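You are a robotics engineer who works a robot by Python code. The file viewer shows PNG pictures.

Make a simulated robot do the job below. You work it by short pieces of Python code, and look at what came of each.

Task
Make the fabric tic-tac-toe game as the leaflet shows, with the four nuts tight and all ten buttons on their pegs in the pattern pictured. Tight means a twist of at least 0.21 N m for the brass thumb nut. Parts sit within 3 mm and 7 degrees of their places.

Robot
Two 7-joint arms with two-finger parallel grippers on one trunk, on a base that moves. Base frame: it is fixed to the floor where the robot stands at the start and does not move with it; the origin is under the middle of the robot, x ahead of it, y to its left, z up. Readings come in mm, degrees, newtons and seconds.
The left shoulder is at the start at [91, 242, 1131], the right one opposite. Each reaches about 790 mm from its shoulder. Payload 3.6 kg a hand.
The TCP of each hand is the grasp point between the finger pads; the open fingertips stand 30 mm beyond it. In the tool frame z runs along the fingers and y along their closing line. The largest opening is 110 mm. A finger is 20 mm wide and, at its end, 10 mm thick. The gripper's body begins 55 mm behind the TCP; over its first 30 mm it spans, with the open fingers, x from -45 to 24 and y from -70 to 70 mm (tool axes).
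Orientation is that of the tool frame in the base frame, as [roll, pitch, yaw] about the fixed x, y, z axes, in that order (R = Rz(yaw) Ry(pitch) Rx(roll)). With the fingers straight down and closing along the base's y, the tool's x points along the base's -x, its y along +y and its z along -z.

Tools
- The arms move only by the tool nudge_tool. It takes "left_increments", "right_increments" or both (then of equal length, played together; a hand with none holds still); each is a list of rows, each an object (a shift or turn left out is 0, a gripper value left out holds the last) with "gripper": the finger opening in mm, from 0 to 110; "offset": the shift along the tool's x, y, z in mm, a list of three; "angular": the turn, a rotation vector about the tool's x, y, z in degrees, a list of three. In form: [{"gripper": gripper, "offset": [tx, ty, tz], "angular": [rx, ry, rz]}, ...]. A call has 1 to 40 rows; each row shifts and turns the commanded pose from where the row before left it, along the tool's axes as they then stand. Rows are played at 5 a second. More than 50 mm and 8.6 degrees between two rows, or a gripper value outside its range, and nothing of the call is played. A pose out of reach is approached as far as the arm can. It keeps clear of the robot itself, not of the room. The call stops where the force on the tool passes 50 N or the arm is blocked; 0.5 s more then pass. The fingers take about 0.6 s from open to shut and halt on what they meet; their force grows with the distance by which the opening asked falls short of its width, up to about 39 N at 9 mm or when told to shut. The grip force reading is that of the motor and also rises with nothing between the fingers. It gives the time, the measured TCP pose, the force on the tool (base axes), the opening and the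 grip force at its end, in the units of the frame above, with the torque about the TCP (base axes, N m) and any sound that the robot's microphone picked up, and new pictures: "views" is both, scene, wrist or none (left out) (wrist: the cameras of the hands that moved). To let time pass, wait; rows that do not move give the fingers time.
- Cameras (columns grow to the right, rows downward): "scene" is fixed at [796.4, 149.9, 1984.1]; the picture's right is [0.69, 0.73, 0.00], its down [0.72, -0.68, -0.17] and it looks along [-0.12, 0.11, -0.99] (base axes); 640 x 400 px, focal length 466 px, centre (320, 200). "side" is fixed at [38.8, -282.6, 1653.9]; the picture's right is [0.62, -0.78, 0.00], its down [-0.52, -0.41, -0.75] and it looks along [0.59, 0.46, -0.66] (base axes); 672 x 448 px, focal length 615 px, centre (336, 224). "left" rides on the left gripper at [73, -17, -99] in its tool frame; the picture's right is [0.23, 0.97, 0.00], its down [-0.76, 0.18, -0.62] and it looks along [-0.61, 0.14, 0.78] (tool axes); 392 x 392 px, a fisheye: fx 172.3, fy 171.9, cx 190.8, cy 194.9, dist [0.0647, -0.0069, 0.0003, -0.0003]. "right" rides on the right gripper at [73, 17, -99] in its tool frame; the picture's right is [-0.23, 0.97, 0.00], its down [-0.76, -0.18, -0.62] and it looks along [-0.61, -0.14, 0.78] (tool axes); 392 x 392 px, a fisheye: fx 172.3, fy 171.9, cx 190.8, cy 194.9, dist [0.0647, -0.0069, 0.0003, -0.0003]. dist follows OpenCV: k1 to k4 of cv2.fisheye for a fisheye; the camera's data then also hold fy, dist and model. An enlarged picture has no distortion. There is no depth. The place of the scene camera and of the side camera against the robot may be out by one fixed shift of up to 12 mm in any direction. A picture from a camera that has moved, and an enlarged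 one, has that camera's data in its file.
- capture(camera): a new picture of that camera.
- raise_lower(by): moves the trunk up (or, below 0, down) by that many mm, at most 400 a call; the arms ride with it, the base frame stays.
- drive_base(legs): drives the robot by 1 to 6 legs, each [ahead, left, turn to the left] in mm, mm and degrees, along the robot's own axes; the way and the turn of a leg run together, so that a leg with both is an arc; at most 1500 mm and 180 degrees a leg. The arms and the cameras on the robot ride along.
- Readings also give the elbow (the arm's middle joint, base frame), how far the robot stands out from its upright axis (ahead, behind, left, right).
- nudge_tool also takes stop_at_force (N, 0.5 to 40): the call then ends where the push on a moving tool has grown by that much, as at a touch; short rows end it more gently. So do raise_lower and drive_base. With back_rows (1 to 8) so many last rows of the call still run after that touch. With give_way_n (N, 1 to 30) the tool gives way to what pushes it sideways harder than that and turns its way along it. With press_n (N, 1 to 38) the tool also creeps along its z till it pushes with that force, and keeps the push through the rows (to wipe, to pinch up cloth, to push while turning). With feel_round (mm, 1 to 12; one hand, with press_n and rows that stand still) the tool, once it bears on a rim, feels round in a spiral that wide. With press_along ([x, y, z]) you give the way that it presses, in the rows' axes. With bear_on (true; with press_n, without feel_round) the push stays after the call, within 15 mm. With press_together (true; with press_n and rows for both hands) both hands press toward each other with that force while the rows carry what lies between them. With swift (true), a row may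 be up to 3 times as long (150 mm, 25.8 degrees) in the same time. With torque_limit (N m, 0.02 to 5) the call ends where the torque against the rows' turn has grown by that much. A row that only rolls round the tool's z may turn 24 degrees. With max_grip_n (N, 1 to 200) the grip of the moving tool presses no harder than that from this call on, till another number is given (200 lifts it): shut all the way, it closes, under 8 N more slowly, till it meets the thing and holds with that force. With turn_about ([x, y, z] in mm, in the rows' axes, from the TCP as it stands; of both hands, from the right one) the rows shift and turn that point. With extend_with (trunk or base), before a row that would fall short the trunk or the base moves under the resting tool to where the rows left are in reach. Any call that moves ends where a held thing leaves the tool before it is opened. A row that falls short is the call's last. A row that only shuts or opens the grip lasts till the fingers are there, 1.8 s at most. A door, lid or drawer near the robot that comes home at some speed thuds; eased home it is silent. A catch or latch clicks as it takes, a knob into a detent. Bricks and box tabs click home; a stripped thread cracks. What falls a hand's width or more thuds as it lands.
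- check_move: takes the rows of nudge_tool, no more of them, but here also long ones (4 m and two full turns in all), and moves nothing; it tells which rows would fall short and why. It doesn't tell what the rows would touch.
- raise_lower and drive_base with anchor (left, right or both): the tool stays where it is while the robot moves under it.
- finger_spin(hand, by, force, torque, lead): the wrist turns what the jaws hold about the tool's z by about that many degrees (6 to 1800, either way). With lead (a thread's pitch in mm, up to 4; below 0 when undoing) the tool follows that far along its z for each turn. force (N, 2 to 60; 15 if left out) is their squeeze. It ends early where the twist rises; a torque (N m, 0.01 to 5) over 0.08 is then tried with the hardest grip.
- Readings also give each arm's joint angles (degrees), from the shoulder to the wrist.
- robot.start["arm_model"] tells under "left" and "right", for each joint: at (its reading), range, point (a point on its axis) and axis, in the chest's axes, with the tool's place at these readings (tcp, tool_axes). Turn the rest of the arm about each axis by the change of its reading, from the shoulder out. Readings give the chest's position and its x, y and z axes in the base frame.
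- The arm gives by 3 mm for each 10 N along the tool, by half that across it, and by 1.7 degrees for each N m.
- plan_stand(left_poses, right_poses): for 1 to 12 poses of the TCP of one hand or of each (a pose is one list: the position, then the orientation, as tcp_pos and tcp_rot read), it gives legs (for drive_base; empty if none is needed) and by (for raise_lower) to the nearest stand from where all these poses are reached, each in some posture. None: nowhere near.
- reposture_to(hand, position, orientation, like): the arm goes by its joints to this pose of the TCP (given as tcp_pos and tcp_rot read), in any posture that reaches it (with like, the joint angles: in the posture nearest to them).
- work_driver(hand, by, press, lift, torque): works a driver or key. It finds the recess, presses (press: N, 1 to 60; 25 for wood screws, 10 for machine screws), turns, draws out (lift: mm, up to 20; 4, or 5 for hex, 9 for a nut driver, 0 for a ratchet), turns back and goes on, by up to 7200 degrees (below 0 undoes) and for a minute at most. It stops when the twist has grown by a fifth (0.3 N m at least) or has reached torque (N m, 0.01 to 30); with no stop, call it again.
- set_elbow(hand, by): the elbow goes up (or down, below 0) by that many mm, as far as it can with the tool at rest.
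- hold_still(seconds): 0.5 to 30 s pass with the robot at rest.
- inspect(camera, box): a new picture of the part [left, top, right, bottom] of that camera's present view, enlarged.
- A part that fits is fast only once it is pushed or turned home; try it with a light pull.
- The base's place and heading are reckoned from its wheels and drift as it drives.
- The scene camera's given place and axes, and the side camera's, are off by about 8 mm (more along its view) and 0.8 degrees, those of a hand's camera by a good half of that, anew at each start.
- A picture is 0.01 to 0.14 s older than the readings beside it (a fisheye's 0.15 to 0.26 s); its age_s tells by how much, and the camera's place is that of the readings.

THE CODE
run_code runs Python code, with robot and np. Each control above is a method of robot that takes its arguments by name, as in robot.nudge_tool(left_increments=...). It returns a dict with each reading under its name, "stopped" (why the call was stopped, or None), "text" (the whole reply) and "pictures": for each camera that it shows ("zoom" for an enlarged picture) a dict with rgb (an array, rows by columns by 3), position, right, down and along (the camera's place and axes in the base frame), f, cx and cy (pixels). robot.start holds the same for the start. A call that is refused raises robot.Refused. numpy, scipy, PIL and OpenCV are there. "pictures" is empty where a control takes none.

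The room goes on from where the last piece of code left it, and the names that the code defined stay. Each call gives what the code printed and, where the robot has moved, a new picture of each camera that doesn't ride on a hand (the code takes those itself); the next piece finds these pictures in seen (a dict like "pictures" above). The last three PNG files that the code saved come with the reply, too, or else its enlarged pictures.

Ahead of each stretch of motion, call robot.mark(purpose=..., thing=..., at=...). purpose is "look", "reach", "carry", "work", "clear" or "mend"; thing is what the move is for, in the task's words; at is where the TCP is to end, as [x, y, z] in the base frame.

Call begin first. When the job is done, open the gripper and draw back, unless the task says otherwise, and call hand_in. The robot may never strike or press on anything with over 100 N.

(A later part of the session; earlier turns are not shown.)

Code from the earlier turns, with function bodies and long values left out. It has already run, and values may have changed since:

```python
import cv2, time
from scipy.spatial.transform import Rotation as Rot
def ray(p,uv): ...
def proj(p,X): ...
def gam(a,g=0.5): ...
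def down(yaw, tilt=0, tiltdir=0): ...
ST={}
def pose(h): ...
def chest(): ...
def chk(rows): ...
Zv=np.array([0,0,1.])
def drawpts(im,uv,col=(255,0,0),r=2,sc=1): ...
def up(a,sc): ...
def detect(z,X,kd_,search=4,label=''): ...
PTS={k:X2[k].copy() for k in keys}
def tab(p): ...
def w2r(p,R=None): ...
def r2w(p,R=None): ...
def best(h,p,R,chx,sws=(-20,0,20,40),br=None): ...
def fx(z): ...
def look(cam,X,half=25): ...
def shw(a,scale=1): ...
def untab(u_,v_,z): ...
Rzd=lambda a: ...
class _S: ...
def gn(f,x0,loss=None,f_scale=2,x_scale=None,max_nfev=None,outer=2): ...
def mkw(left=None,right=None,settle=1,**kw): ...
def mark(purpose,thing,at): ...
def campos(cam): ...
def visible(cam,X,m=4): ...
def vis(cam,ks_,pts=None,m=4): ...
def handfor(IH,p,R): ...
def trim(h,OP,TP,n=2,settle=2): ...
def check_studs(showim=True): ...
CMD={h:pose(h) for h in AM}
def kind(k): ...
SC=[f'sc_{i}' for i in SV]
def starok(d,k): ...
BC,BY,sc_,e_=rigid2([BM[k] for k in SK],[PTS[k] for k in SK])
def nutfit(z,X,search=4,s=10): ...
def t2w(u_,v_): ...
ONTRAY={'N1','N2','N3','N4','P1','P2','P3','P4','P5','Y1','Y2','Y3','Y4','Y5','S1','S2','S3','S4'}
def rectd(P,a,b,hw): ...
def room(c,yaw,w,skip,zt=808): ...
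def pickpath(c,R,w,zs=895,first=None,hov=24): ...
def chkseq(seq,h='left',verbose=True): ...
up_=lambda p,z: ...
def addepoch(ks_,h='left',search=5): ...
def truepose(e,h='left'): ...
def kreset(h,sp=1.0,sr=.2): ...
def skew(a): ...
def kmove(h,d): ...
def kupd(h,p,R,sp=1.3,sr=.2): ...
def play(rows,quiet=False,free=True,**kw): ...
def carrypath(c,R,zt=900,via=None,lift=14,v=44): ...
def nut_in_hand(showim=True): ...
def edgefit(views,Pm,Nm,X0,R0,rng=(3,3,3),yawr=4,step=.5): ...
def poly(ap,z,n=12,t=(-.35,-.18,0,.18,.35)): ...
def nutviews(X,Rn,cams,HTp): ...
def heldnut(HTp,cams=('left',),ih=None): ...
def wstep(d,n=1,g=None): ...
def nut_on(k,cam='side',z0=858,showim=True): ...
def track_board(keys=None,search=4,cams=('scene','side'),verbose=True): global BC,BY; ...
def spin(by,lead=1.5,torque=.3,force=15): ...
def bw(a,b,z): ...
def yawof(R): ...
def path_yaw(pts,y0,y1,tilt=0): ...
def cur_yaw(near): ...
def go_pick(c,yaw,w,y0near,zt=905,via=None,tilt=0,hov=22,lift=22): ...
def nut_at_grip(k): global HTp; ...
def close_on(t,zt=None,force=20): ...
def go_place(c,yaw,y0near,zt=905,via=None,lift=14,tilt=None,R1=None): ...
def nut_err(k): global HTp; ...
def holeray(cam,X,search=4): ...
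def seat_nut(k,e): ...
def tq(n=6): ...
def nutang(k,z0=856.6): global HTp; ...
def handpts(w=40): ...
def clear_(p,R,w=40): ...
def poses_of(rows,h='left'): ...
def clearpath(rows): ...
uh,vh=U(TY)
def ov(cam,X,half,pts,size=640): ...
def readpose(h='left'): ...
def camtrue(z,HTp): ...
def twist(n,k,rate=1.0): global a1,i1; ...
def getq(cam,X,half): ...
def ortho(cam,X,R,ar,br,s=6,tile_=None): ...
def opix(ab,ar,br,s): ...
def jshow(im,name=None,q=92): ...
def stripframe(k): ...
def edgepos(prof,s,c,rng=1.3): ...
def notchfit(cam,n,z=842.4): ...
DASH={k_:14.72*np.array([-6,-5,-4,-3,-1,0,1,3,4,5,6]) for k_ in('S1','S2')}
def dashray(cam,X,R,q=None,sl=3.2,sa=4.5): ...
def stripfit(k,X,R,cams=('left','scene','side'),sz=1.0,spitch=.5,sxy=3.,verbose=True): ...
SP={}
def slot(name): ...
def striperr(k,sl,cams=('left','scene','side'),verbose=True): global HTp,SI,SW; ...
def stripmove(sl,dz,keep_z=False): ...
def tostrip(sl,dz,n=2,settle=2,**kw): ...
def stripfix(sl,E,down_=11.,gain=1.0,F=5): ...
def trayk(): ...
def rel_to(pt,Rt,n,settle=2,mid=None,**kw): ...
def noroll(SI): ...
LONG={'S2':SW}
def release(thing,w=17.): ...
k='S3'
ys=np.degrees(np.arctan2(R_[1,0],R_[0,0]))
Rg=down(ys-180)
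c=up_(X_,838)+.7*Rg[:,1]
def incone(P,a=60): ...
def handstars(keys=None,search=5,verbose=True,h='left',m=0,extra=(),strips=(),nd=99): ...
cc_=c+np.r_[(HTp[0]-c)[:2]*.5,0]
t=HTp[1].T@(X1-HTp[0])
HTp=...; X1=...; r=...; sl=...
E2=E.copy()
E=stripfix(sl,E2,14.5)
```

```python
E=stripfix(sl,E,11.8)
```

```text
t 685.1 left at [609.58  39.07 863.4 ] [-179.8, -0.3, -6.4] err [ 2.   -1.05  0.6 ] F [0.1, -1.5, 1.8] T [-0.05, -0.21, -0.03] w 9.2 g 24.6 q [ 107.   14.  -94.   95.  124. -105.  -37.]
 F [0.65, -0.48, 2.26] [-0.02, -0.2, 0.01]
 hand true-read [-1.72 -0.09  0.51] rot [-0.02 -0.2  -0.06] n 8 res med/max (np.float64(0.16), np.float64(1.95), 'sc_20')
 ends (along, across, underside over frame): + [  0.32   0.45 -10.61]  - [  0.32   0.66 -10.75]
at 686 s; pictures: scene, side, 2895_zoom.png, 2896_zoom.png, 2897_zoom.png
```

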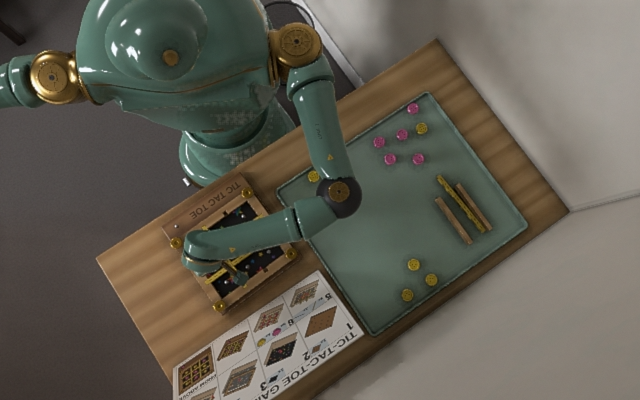

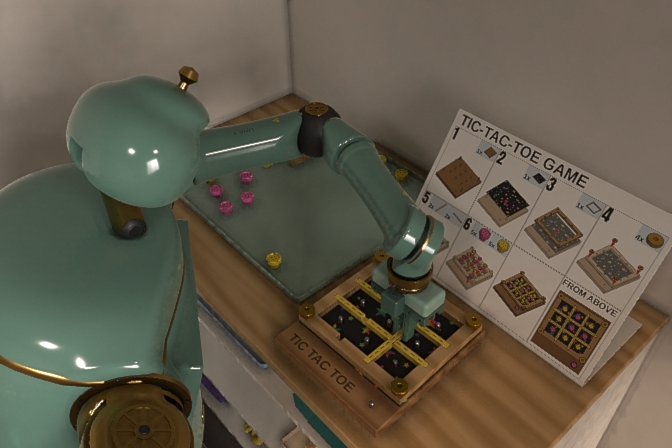

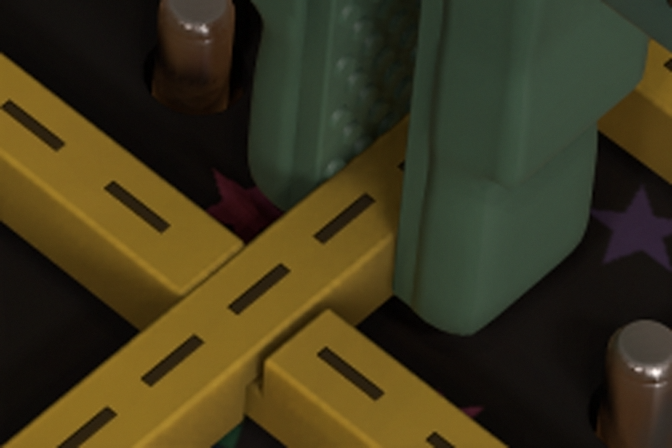

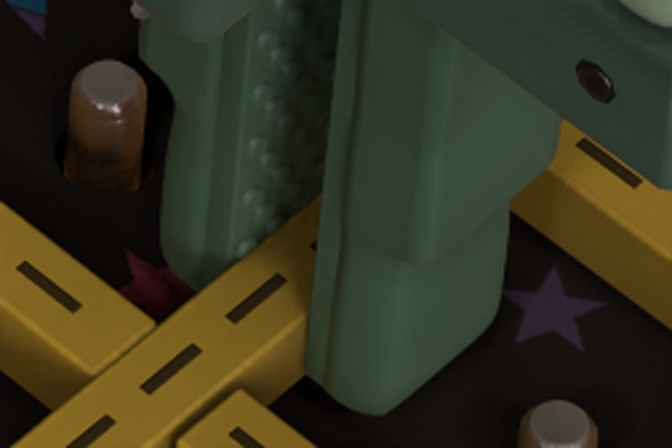

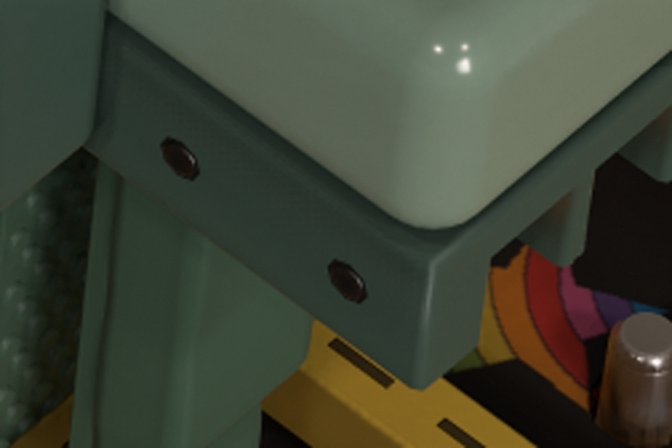

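```python
mark('work','short strip',r2w(*CMD['left'])[0]-[0,0,2])
r=play({'left':wstep([0,0,-2.2],2)+[{},{}]},free=False); E=striperr(k,sl,verbose=False); LONG['S3']=SW
p0,R0=r2w(*CMD['left']); mark('clear','short strip',p0+[0,0,25])
r=play({'left':wstep([0,0,2.6],1)+[{'gripper':17.}]},free=False); kupd('left',*w2r(*HTp),sp=3.)
k='S4'; X_,R_=SP[k]; ys=np.degrees(np.arctan2(R_[1,0],R_[0,0]))
Rg=down(ys-180-.4); c=up_(X_,837.7)-64*R_[:,0]+.9*Rg[:,1]; p0,R0=r2w(*CMD['left']); y0=cur_yaw(-187); print(tab(c))
W=path_yaw([dict(p=p0+[0,0,20],f=0.0,v=14,r=0),dict(p=up_(p0,908),f=.04,r=22),dict(p=untab(285,560,910),f=.55,r=150),dict(p=up_(c,900)-4*uh,f=.98,r=30),dict(p=up_(c,862),f=1,v=16,r=0)],y0,ys-180.4)
rows=mkw(left=W,settle=3); clearpath(rows)
mark('reach','short strip',c)
if chk(rows):
    r=play(rows); HTp=handstars(trayk(),strips=[('S4',SP['S4'])]); X1,R1=SP[k]
    print(HTp[0]-c,yawof(HTp[1])-ys)
    cc=robot.capture(camera='left')['pictures']['left']; shw(cv2.resize(gam(cc['rgb'],.6),(700,700)))
```

```text
t 686.5 left at [609.58  38.97 863.3 ] [-179.9, -0.3, -6.4] err [ 2.   -1.15  2.7 ] F [1.69, -0.09, 8.67] T [0.01, -0.16, -0.02] w 9.2 g 24.4 q [ 106.   14.  -94.   95.  124. -105.  -37.]
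 hand true-read [-1.71 -0.1   0.25] rot [ 0.04 -0.3  -0.09] n 7 res med/max (np.float64(0.17), np.float64(1.81), 'sc_20')
 ends (along, across, underside over frame): + [  0.26   0.47 -10.85]  - [  0.26   0.51 -10.82]
t 687.3 left at [607.98  39.3  863.9 ] [-179.7, 0.1, -6.2] err [ 0.4  -0.85  0.7 ] F [0.7, 0.0, 0.1] T [-0.01, 0.02, 0.02] w 17.3 g 0.1 q [ 106.   14.  -94.   94.  124. -105.  -37.]
[340.54 835.94 837.72]
 clearance wall/leaflet/left wall [142.  73. 160.] at rows [20  9 20] of 23
23 rows: every row is in reach
t 692.0 left at [856.11 567.7  862.  ] [-179.9, 0.2, -5.4] err [-0.28 -0.95 -0.  ] F [0.05, 0.03, -0.2] T [0.01, -0.01, -0.02] w 17.3 g 0.0 q [ 105.   99.  -91.   99.  124. -106. -116.]
 hand true-read [-0.91 -1.93  0.66] rot [-0.01  0.01 -0.02] n 11 res med/max (np.float64(0.02), np.float64(0.04), 'S4:26')
[-1.2  -2.88 24.94] 179.46281118500266
at 692 s; pictures: scene, side, v100.png
```

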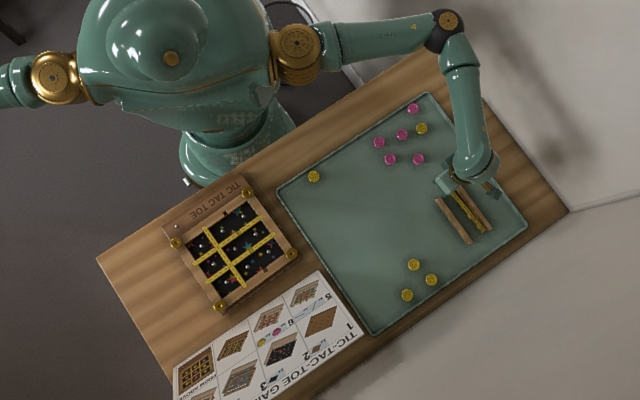

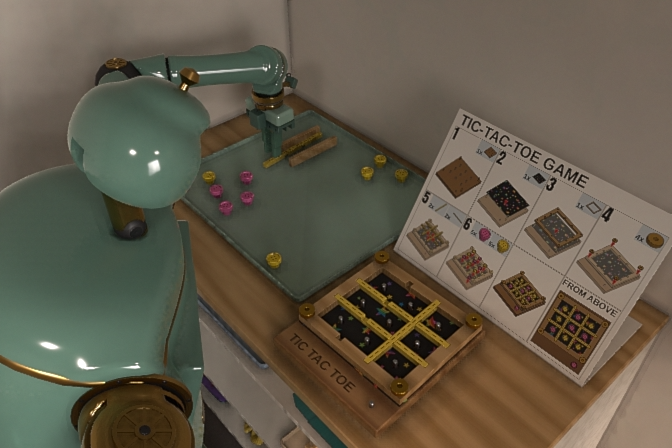

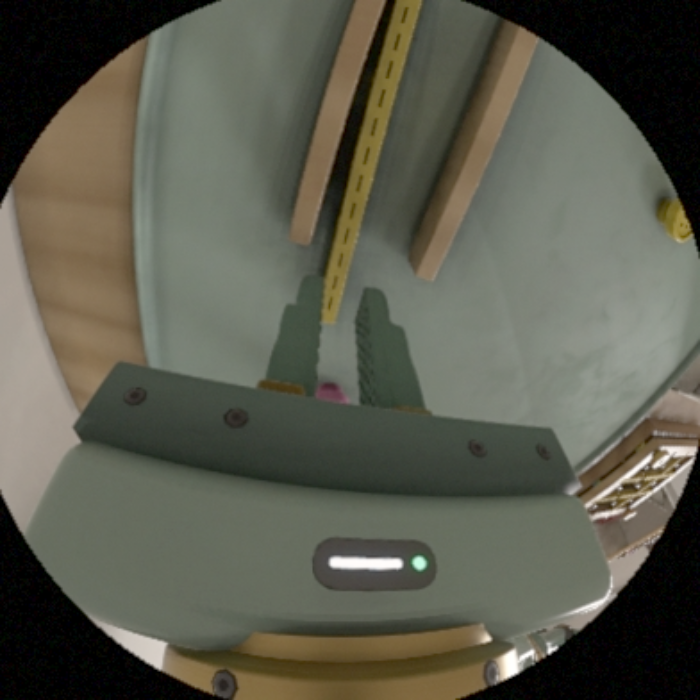

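```python
print(ST['t'],k,HTp[0]-c)
cc_=c+np.r_[(HTp[0]-c)[:2]*[.5,.2],0]
r=rel_to(cc_,Rg,3,mid=14,stop_at_force=6)
HTp=handstars(trayk(),strips=[('S4',SP['S4'])]); t=HTp[1].T@(X1-HTp[0]); tg=HTp[1].T@(X1-64*R1[:,0]-HTp[0]); print('strip centre in tool',t,'grip point',tg,'yaw',yawof(HTp[1])-ys)
shw(cv2.resize(gam(look('left',X1-55*R1[:,0],40)['rgb'],.6),(600,600)))
```

```text
692.0 S4 [-1.2  -2.88 24.94]
t 693.6 left at [856.96 570.39 836.7 ] [-179.9, 0.2, -5.4] err [ 0.05 -0.04 -0.37] F [0.06, 0.22, 0.27] T [0.01, -0.01, 0.02] w 17.3 g 0.0 q [ 103.   99.  -94.   98.  120. -100. -119.]
 hand true-read [-1.01 -1.12  0.32] rot [-0.    0.02 -0.  ] n 10 res med/max (np.float64(0.02), np.float64(0.05), 'S4:-26')
strip centre in tool [64.59 -0.88 21.03] grip point [ 0.6  -0.3  21.26] yaw 179.48423175497882
at 694 s; pictures: scene, side, v101.png
```

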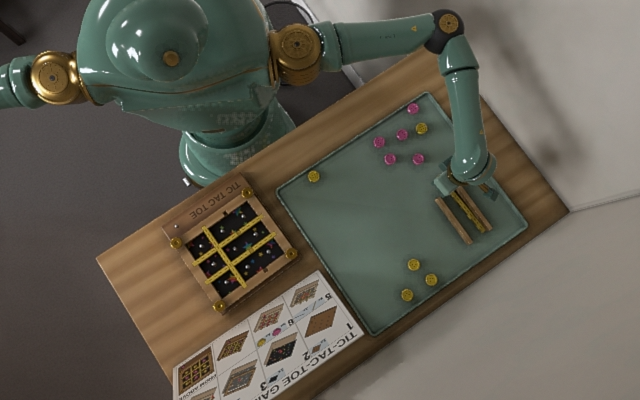

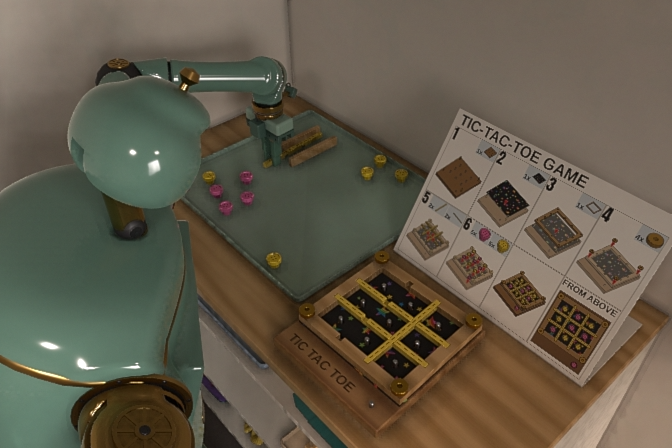

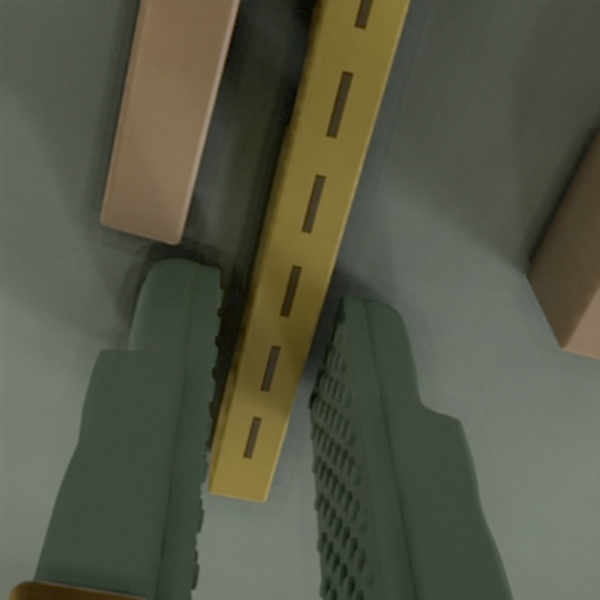

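```python
r=play({'left':[{'gripper':0.},{},{}]},free=False,max_grip_n=200)
HTp=handstars(trayk(),verbose=False,strips=[]) if False else HTp
Xg,Rg_=stripfit(k,*SP[k],cams=('scene','side'),sz=.3,spitch=.1)
HTp=handstars([],strips=[('S4',(Xg,Rg_))])
SI=noroll((HTp[1].T@(Xg-HTp[0]),HTp[1].T@Rg_)); print('in hand',SI)
ONTRAY.discard('S4'); kupd('left',*w2r(*HTp),sp=1.5)
sl='left'; Xs,Rs=slot(sl); pt,Rt=handfor(SI,Xs+[0,0,11+4.0],Rs); p0,R0=r2w(*CMD['left']); print(yawof(Rt))
W=[dict(p=p0+[0,0,30]-2.5*vh,v=10,r=0),dict(p=up_(p0,903)-6*vh,v=24,r=25),dict(p=untab(200,560,910),R=Rzd(-.5)@R0,r=150),dict(p=up_(pt,908),R=Rt,r=14),dict(p=pt,v=8)]
rows=mkw(left=W,settle=3); clearpath(rows); mark('carry','short strip',pt-[0,0,15])
T=np.array([tab(p+R@(SI[0]+91*SI[1][:,0])) for p,R in poses_of(rows['left'])]); print('far end to leaflet',np.min([max(v_-5-445,(340+(z_-11-800)/1.732-u_)*.866) for u_,v_,z_ in T]).round())
if chk(rows):
    r=play(rows); E=striperr(k,sl)
    cc=robot.capture(camera='left')['pictures']['left']; shw(cv2.resize(gam(cc['rgb'],.6),(700,700)))
```

```text
t 694.6 left at [856.06 570.6  837.9 ] [179.7, -0.1, -5.4] err [-0.85  0.16  0.83] F [-0.05, 0.06, -0.29] T [0.0, 0.0, 0.02] w 9.1 g 39.0 q [ 103.   99.  -94.   99.  120.  -99. -120.]
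   scene [(-26, 0.07), (-13, 0.04), (0, 0.02), (13, 0.02), (26, 0.02), (39, 0.02), (52, 0.03), (65, 0.05), (78, 0.05)]
   side [(-78, 0.02), (-39, 0.05), (-26, 0.05), (-13, 0.05), (0, 0.01), (13, 0.02), (26, 0.03), (39, 0.02), (52, 0.03), (65, 0.02), (78, 0.05)]
  S4 moved [ 0.18  0.5   0.59 -0.32  0.05] -> [920.33 563.41 816.34] yaw -6.26 pitch -0.07
 hand true-read [ 0.03 -0.95 -0.2 ] rot [ 0.    0.03 -0.05] n 9 res med/max (np.float64(0.03), np.float64(0.21), 'S4:-65')
in hand (array([64.51, -1.19, 21.43]), array([[ 1., -0.,  0.],
       [-0., -1., -0.],
       [ 0.,  0., -1.]]))
172.40361202854876
 clearance wall/leaflet/left wall [142. 133. 159.] at rows [ 1 13  1] of 26
far end to leaflet 56.0
26 rows: every row is in reach
t 699.9 left at [553.15 108.23 879.6 ] [-180.0, -0.2, -6.2] err [0.62 0.36 0.93] F [0.3, -0.28, -0.23] T [0.01, 0.01, 0.02] w 9.1 g 39.3 q [ 108.   20.  -92.  116.  125. -106.  -21.]
 hand true-read [ 0.42 -2.24 -0.69] rot [ 0.04  0.02 -0.01] n 6 res med/max (np.float64(0.11), np.float64(0.13), 'sc_6')
   left [(-65, 0.05), (-52, 0.04), (-39, 0.08), (-26, 0.1), (-13, 0.09), (0, 0.12), (13, 0.1), (26, 0.1), (39, 0.09), (52, 0.12)]
   scene [(26, 0.27), (39, 0.26), (52, 0.25), (65, 0.25), (78, 0.24)]
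   side [(-78, 0.44), (39, 0.27), (52, 0.26), (65, 0.25), (78, 0.24)]
  S4 moved [-0.06  0.02  0.19 -0.17  0.02] -> [617.72  99.03 857.86] yaw -7.2 pitch 0.02
 ends (along, across, underside over frame): + [ 1.23 -1.1   4.49]  - [ 1.23 -1.59  4.43]
at 700 s; pictures: scene, side, v102.png
```

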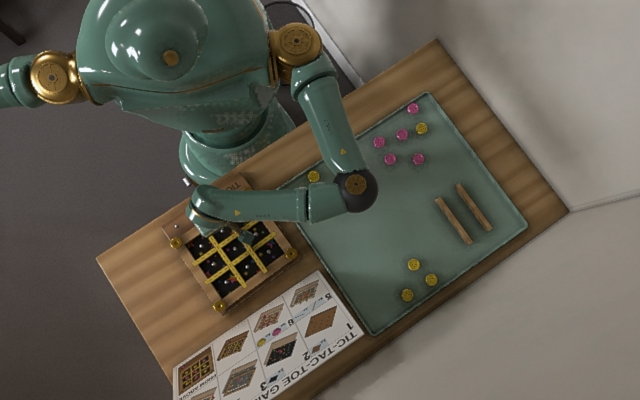

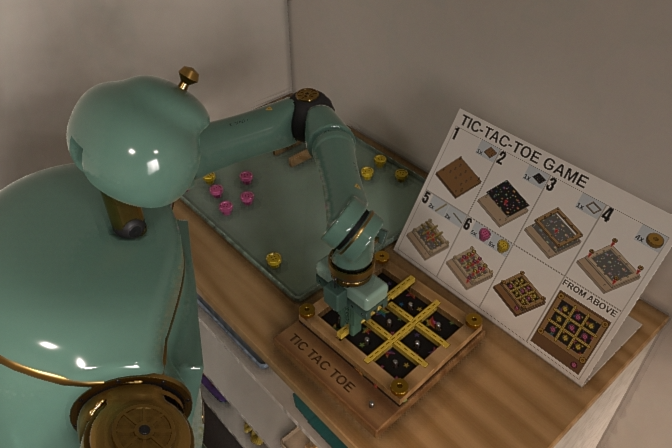

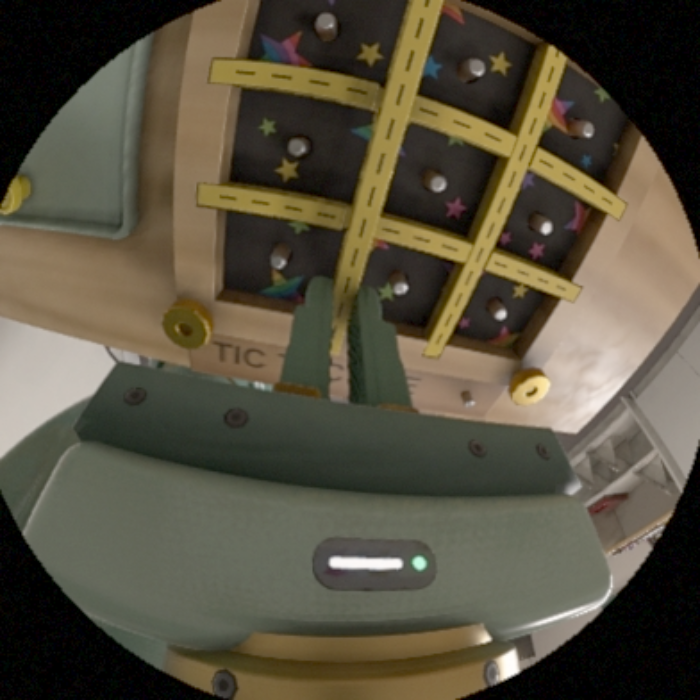

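```python
track_board(cams=('scene',)); track_board(cams=('side',)); track_board()
LAID={}
for k_,sl_ in(('S1','far'),('S2','near'),('S3','right')):
    Xs_,Rs_=slot(sl_); X_,R_=stripfit(k_,Xs_+[0,0,.1],Rs_,cams=('scene','side'),sz=.4,spitch=.1,sxy=1.)
    print('   vs slot',(Rs_.T@(X_-Xs_)).round(2),np.degrees(np.arctan2((Rs_.T@R_)[1,0],1)).round(2))
    LAID[k_]=(Rzd(BY).T@(X_-bw(0,0,0)),Rzd(BY).T@R_)
def laid(): return [(k_,(bw(0,0,0)+Rzd(BY)@v[0],Rzd(BY)@v[1])) for k_,v in LAID.items()]
def striperr(k,sl,cams=('left','scene','side'),verbose=True):
    global HTp,SI,SW
    HTp=handstars([],strips=laid(),verbose=verbose); X0=HTp[0]+HTp[1]@SI[0]; R0=HTp[1]@SI[1]
    X1,R1=stripfit(k,X0,R0,cams,sz=.7,spitch=.5,sxy=1.,verbose=verbose); SW=(X1,R1); SI=(HTp[1].T@(X1-HTp[0]),HTp[1].T@R1)
    Xs,Rs=slot(sl); L=103 if k in('S1','S2') else 91; sg=np.sign(R1[:,0]@Rs[:,0])
    E=np.array([Rs.T@(X1+sg*s_*L*R1[:,0]-11*R1[:,2]-Xs)-[s_*L,0,0] for s_ in(1,-1)])
    print(' ends (along, across, underside over frame): +',E[0].round(2),' -',E[1].round(2)); return E
E=striperr(k,sl)
```

```text
board [612.22  70.59] -7.31 moved [4.51 7.4 ] -1.14 n 9 res 0.07
 board [612.17  70.56] -7.38 moved [4.45 7.37] -1.21 n 4 res 0.11
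 board [612.19  70.58] -7.34 moved [4.48 7.4 ] -1.16 n 13 res 0.09
   scene [(-88, 0.03), (-74, 0.02), (-59, 0.01), (-44, 0.01), (-15, 0.01), (0, 0.01), (15, 0.03), (44, 0.02), (59, 0.03), (74, 0.02), (88, 0.04)]
   side [(-88, 0.04), (-74, 0.02), (-59, 0.02), (-44, 0.03), (-15, 0.01), (0, 0.01), (15, 0.01)]
  S1 moved [ 0.03 -0.04  0.01  0.01 -0.  ] -> [639.52  66.32 842.51] yaw 82.67 pitch 0.0
   vs slot [-0.04 -0.04  0.11] 0.01
   scene [(-88, 0.01), (-74, 0.01), (-59, 0.01), (-44, 0.01), (-15, 0.04), (0, 0.02)]
   side [(-88, 0.02), (-74, 0.01), (-59, 0.02), (-44, 0.01), (-15, 0.01), (0, 0.01), (15, 0.01)]
  S2 moved [ 0.29  0.01  0.04 -0.2  -0.  ] -> [586.23  73.27 842.54] yaw 82.46 pitch 0.0
   vs slot [ 0.05 -0.29  0.14] -0.2
   scene [(-52, 0.03), (-39, 0.02), (-26, 0.01), (-13, 0.02), (0, 0.02), (13, 0.01), (26, 0.01), (39, 0.01), (52, 0.01), (65, 0.01), (78, 0.01)]
   side [(-78, 0.01), (-65, 0.02), (-52, 0.01), (-39, 0.01), (-26, 0.01), (-13, 0.01), (0, 0.01), (13, 0.02), (26, 0.01), (39, 0.01), (52, 0.02), (65, 0.01), (78, 0.01)]
  S3 moved [ 0.42  0.31  0.03 -0.03  0.01] -> [609.17  39.37 842.53] yaw -7.37 pitch -0.01
   vs slot [0.37 0.36 0.13] -0.03
 hand true-read [ 0.49 -2.3  -0.67] rot [ 0.07  0.05 -0.01] n 32 res med/max (np.float64(0.02), np.float64(0.07), 'S2:15')
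   left [(-65, 0.06), (-52, 0.05), (-39, 0.1), (-26, 0.12), (-13, 0.11), (0, 0.14), (13, 0.13), (26, 0.11), (39, 0.11), (52, 0.14)]
   scene [(26, 0.32), (39, 0.31), (52, 0.31), (65, 0.3), (78, 0.28)]
   side [(-78, 0.51), (39, 0.31), (52, 0.31), (65, 0.29), (78, 0.28)]
  S4 moved [-0.02  0.01  0.01  0.02 -0.04] -> [617.76  98.99 857.86] yaw -7.18 pitch 0.02
 ends (along, across, underside over frame): + [ 1.29 -1.16  4.49]  - [ 1.29 -1.65  4.43]
at 700 s; pictures: 3195_zoom.png, 3196_zoom.png, 3197_zoom.png
```

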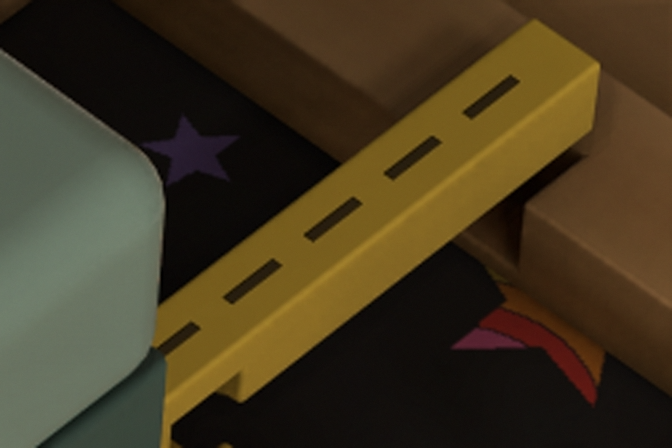

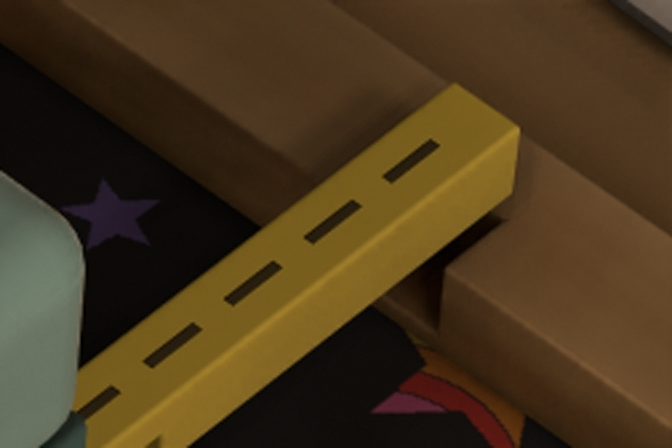

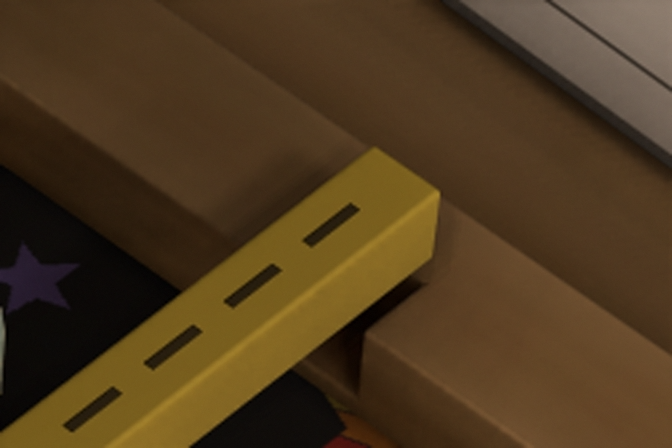

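```python
E2=E.copy(); E2[:,0]-=.55; E2[:,1]+=.9
E=stripfix(sl,E2,16.0,F=3)
```

```text
t 701.9 left at [553.64 107.72 875.4 ] [-179.9, -0.2, -6.7] err None F [-1.1, -0.5, 0.6] T [-0.03, -0.08, 0.02] w 9.1 g 39.0 q [ 108.   20.  -93.  116.  124. -106.  -21.]
  >> stopped in row 7 (left hand): the force on the tool changed by as much as was asked; the commanded pose now lies on the row's line, as far along as the tool got
 F [-0.01, -0.31, 0.42] [0.02, -0.08, 0.0]
 ends (along, across, underside over frame): + [ 0.6  -2.71  0.1 ]  - [ 0.61 -1.11  0.2 ]
at 702 s; pictures: scene, side, 3254_zoom.png, 3255_zoom.png, 3256_zoom.png
```

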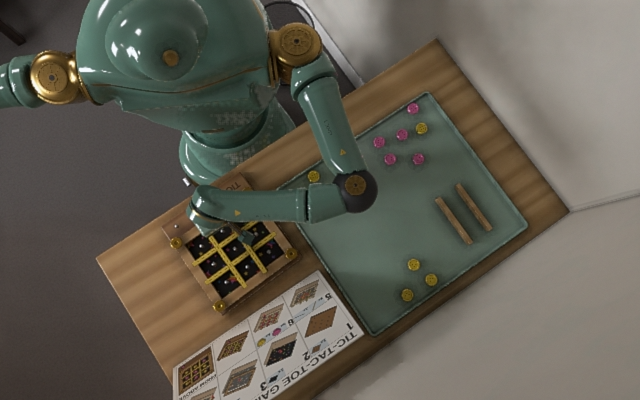

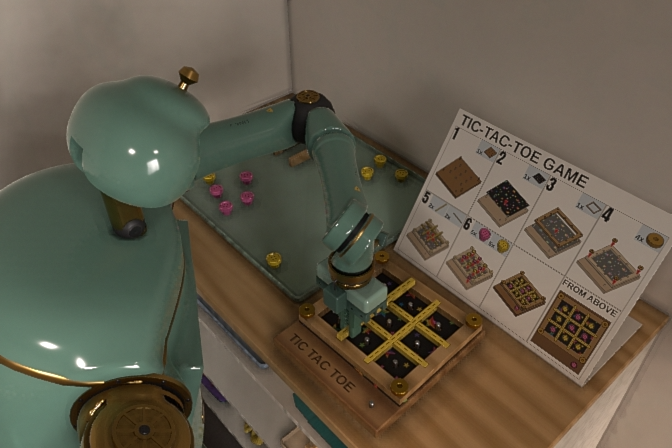

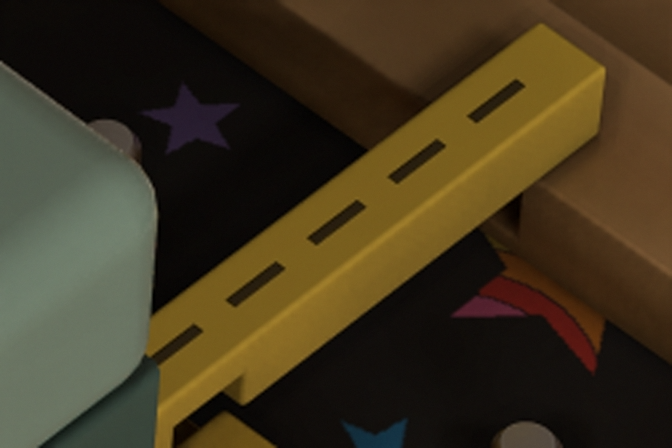

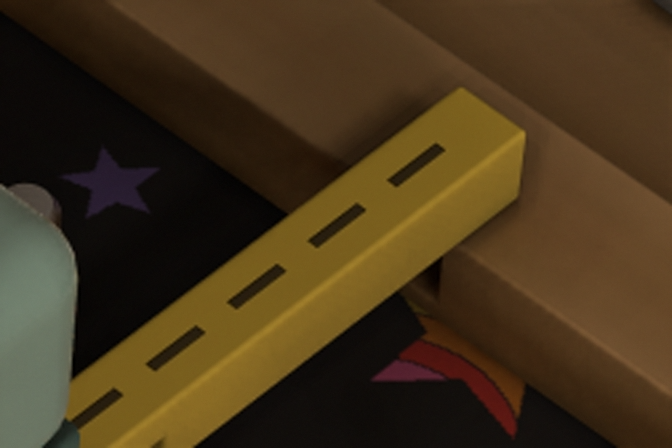

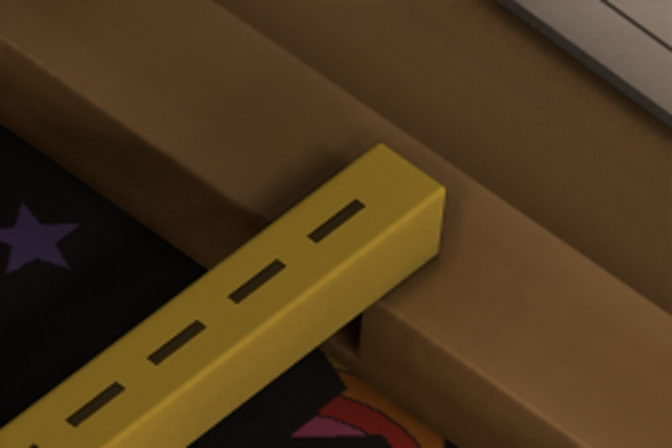

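```python
E2=np.array([[.6,-1.15-.2,0],[.6,-1.15+.2,0]])
E=stripfix(sl,E2,11.8,F=3)
```

```text
t 704.7 left at [552.69 110.34 862.8 ] [-179.8, -0.2, -6.6] err [-0.51  1.53 -0.8 ] F [-0.7, 0.1, 1.1] T [-0.02, -0.21, 0.03] w 9.1 g 38.7 q [ 106.   21.  -93.  117.  123. -105.  -21.]
 F [0.74, -0.51, 1.32] [-0.02, -0.19, 0.04]
 ends (along, across, underside over frame): + [ -0.16  -0.23 -10.94]  - [ -0.15   0.6  -10.75]
at 705 s; pictures: scene, side, 3312_zoom.png, 3313_zoom.png, 3314_zoom.png
```

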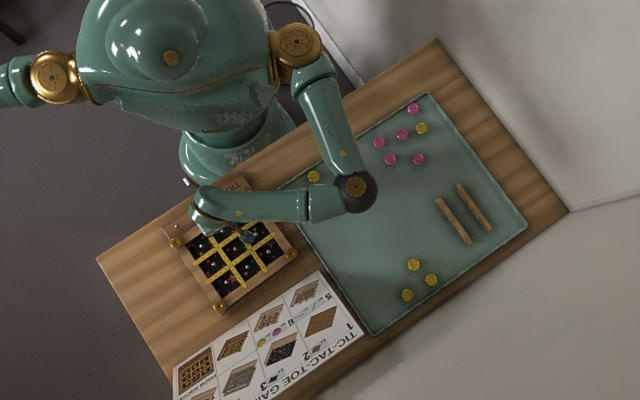

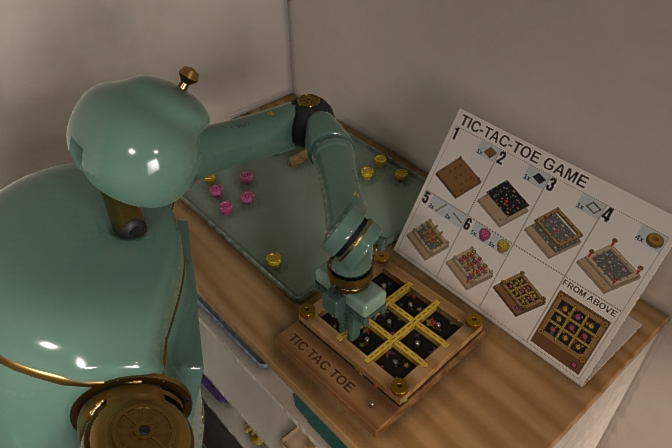

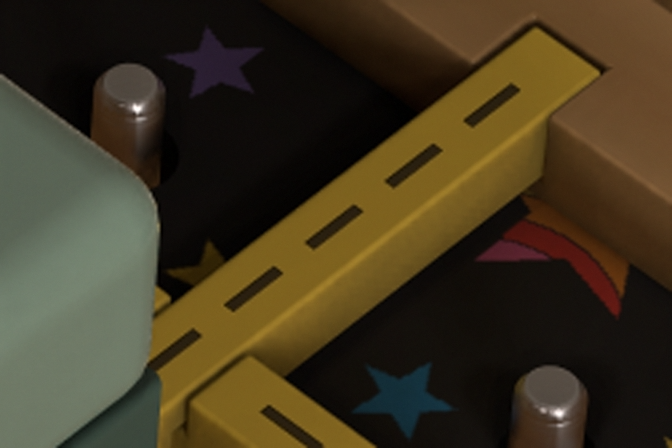

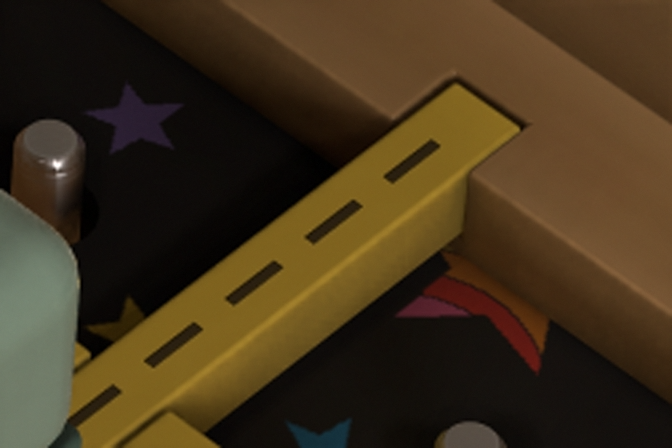

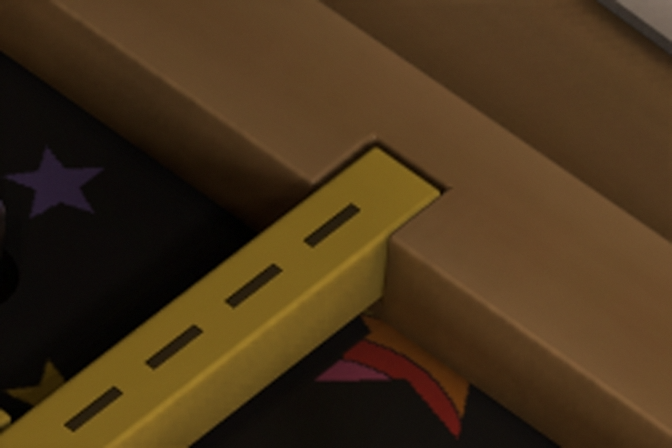

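```python
mark('work','short strip',r2w(*CMD['left'])[0]-[0,0,2])
r=play({'left':wstep([0,0,-2.2],2)+[{},{}]},free=False); E=striperr(k,sl,verbose=False)
p0,R0=r2w(*CMD['left']); mark('clear','short strip',p0+[0,0,25])
r=play({'left':wstep([0,0,2.2],1)+[{'gripper':18.}]},free=False); kupd('left',*w2r(*HTp),sp=3.)
z=robot.inspect(camera='side',box=[470,240,640,400])['pictures']['zoom']; shw(up(gam(z['rgb'],.7),2))
BT=['P1','P2','P3','P4','P5','Y1','Y2','Y3','Y4','Y5']; BANG={}; ims=[]
for b in BT:
    out=[]
    for cam in('scene','side'):
        if visible(cam,PTS[b],0):
            d=detect(look(cam,PTS[b],22),PTS[b],'btn',4,b); out.append((cam,(d['W']-PTS[b])[:2].round(2).tolist(),round(d['r'],2),round(float(d['ang']),1))); BANG.setdefault(b,float(d['ang']))
            if cam=='scene' or len(out)==1: ims.append(cv2.resize(d['im'],(180,180)))
    print(b,PTS[b].round(1),out)
shw(np.hstack(ims[:10]))
```

```text
t 706.1 left at [552.69 110.34 862.8 ] [-179.8, -0.2, -6.6] err [-0.51  1.53  1.4 ] F [0.0, 1.62, 8.15] T [0.05, -0.08, 0.04] w 9.1 g 39.3 q [ 106.   20.  -93.  117.  122. -105.  -21.]
 ends (along, across, underside over frame): + [ -0.15  -0.23 -10.94]  - [ -0.15   0.58 -10.82]
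t 706.8 left at [553.39 110.13 863.4 ] [-179.8, -0.1, -6.6] err [ 0.19  1.33 -0.2 ] F [-0.1, -0.5, 0.0] T [-0.04, 0.05, 0.0] w 18.0 g 0.0 q [ 106.   21.  -94.  117.  123. -105.  -21.]
P1 [659.7 651.7 824.5] [('scene', [-0.01, -0.05], np.float64(4.24), 44.4)]
P2 [689.2 580.5 824.5] [('scene', [-0.01, -0.05], np.float64(4.24), 35.7)]
P3 [662.6 522.9 824.5] [('scene', [-0.02, -0.04], np.float64(4.24), -9.4)]
P4 [713.6 511.3 824.4] [('scene', [0.01, -0.06], np.float64(4.25), 4.4)]
P5 [763.8 564.2 824.5] [('scene', [-0.01, -0.07], np.float64(4.24), 11.0)]
Y1 [712.1 629.3 824.5] [('scene', [-0.02, -0.06], np.float64(4.25), 28.9)]
Y2 [611.5 337.4 824.6] []
Y3 [944.4 362.9 824.4] [('scene', [-0.03, -0.05], np.float64(4.24), -40.1), ('side', [-0.03, -0.07], np.float64(4.25), -40.0)]
Y4 [999.8 367.6 824.5] [('scene', [-0.0, -0.03], np.float64(4.24), 2.5), ('side', [-0.03, -0.07], np.float64(4.24), 2.6)]
Y5 [984.7 298.  824.5] [('scene', [0.01, -0.08], np.float64(4.23), -21.6), ('side', [-0.04, -0.14], np.float64(4.25), -21.5)]
at 707 s; pictures: scene, side, v103.png, v104.png
```

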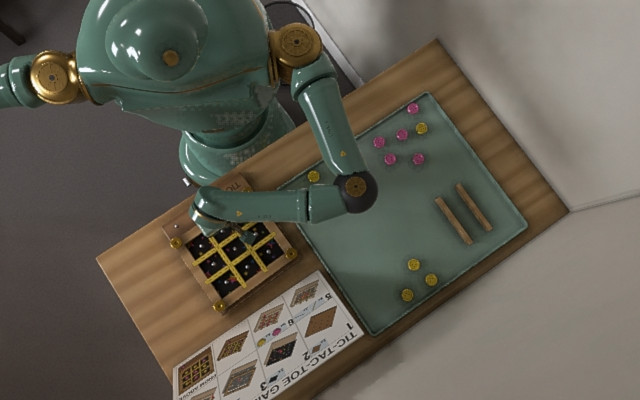

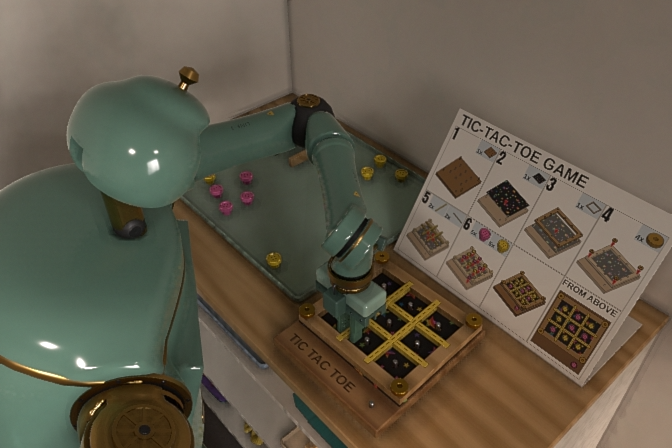

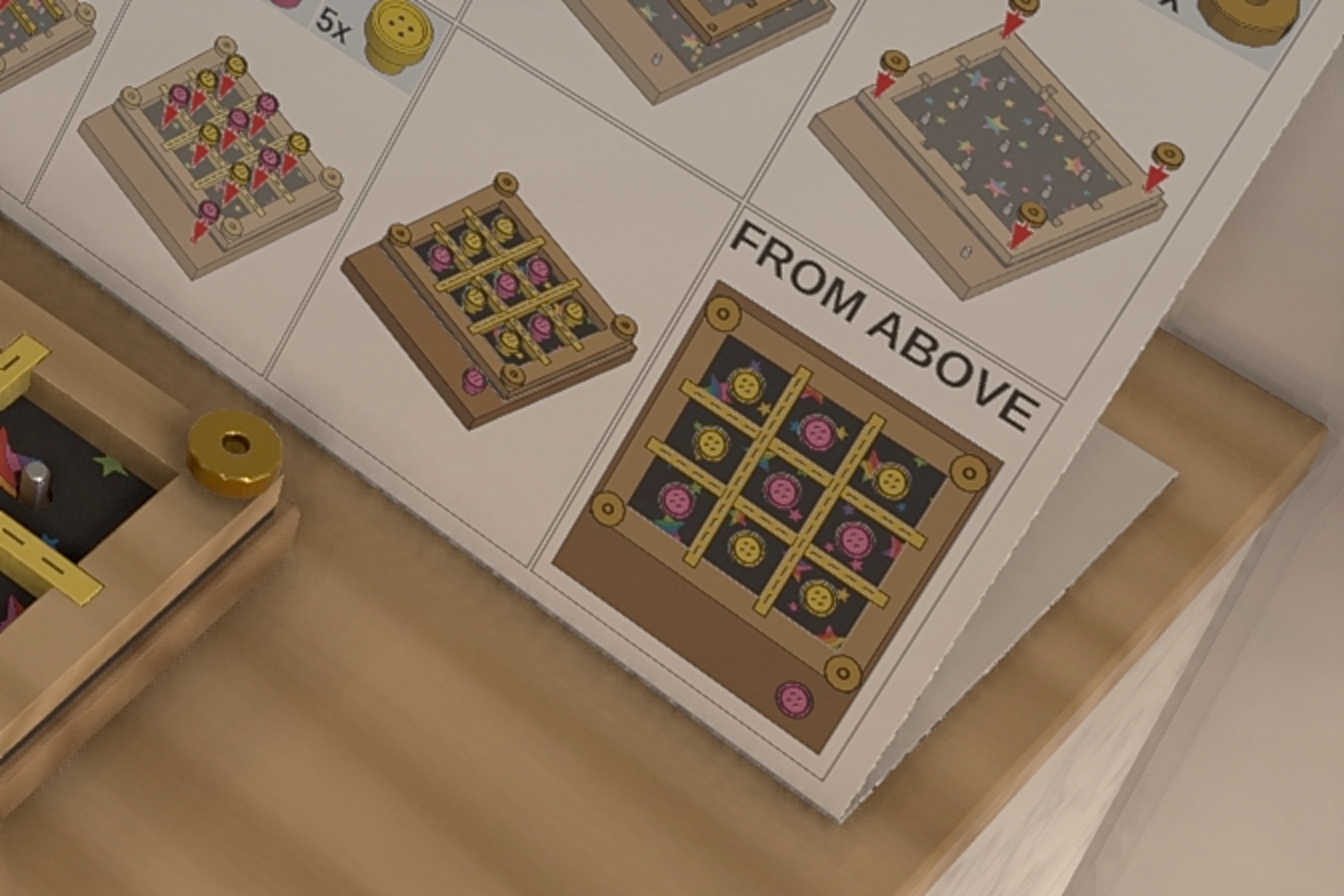

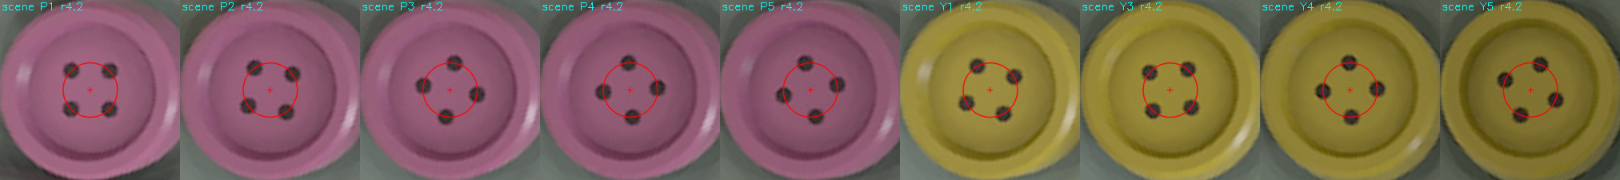

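```python
X=PTS['Y3']; q=fx(look('side',X-[0,0,8],24)); d=X-q['position']; d[2]=0; d/=np.linalg.norm(d); n=np.cross(Zv,d)
circ=lambda r_,z_: [up_(X,z_)+r_*(np.cos(t_)*n-np.sin(t_)*d) for t_ in np.linspace(0,np.pi,25)]
s_=700/q['rgb'].shape[0]; im=up(gam(q['rgb'],.6),s_)
for (r_,z_),col in zip([(14.2,826.6),(14.2,819.6),(9,804.6),(10,804.6)],[(255,0,0),(0,255,0),(0,0,255),(255,0,255)]): drawpts(im,proj(q,np.array(circ(r_,z_))),col,1,s_)
shw(im)
d=detect(look('side',PTS['Y2'],22),PTS['Y2'],'btn',4,'Y2'); print(d['W']-PTS['Y2'],d['r'],d['ang']); d=detect(look('scene',PTS['Y2'],22),PTS['Y2'],'btn',4,'Y2'); print(d['W']-PTS['Y2'],d['r'],d['ang']); BANG['Y2']=float(d['ang'])
ch=chest()
for b in BT:
    s_=''
    for tl in(0,5,10,15):
        dirn=np.degrees(np.arctan2(*(np.array([430,461])-PTS[b][:2])[::-1])); bb=best('left',*w2r(up_(PTS[b],850.6),down(dirn+180,tl,dirn)),ch)
        s_+=f' | tilt{tl}: '+('none' if bb is None else f'm{bb[0]:.0f} j{bb[1]} q4 {bb[2][1][3]:.0f} q7 {bb[2][1][6]:.0f}')
    print(b,round(dirn+180),s_)
```

```text
[-0.12 -0.22  0.  ] 4.239471190226421 23.4515689906896
[ 0.02 -0.09  0.  ] 4.239396876691611 23.489426499907303
P1 40  | tilt0: m12 j4 q4 132 q7 117 | tilt5: m16 j4 q4 128 q7 119 | tilt10: m18 j1 q4 125 q7 121 | tilt15: m15 j5 q4 121 q7 124
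P2 25  | tilt0: m9 j4 q4 135 q7 119 | tilt5: m12 j4 q4 132 q7 121 | tilt10: m16 j4 q4 128 q7 123 | tilt15: m14 j5 q4 124 q7 126
P3 15  | tilt0: m-1 j4 q4 145 q7 126 | tilt5: m2 j4 q4 142 q7 127 | tilt10: m6 j4 q4 138 q7 129 | tilt15: m10 j4 q4 134 q7 131
P4 10  | tilt0: m9 j4 q4 135 q7 119 | tilt5: m12 j4 q4 132 q7 121 | tilt10: m16 j4 q4 128 q7 123 | tilt15: m14 j5 q4 124 q7 126
P5 17  | tilt0: m23 j4 q4 121 q7 110 | tilt5: m26 j6 q4 117 q7 112 | tilt10: m21 j6 q4 113 q7 114 | tilt15: m16 j5 q4 109 q7 118
Y1 31  | tilt0: m18 j4 q4 126 q7 113 | tilt5: m22 j4 q4 122 q7 115 | tilt10: m21 j6 q4 118 q7 117 | tilt15: m16 j5 q4 114 q7 120
Y2 326  | tilt0: none | tilt5: m-3 j4 q4 147 q7 132 | tilt10: m1 j4 q4 143 q7 133 | tilt15: m4 j4 q4 140 q7 134
Y3 349  | tilt0: m42 j5 q4 73 q7 71 | tilt5: m36 j5 q4 67 q7 71 | tilt10: m31 j5 q4 60 q7 71 | tilt15: m25 j5 q4 51 q7 71
Y4 351  | tilt0: m33 j4 q4 49 q7 63 | tilt5: m22 j4 q4 38 q7 60 | tilt10: none | tilt15: none
Y5 344  | tilt0: m33 j4 q4 49 q7 63 | tilt5: m21 j4 q4 37 q7 60 | tilt10: none | tilt15: none
at 707 s; pictures: v105.png
```

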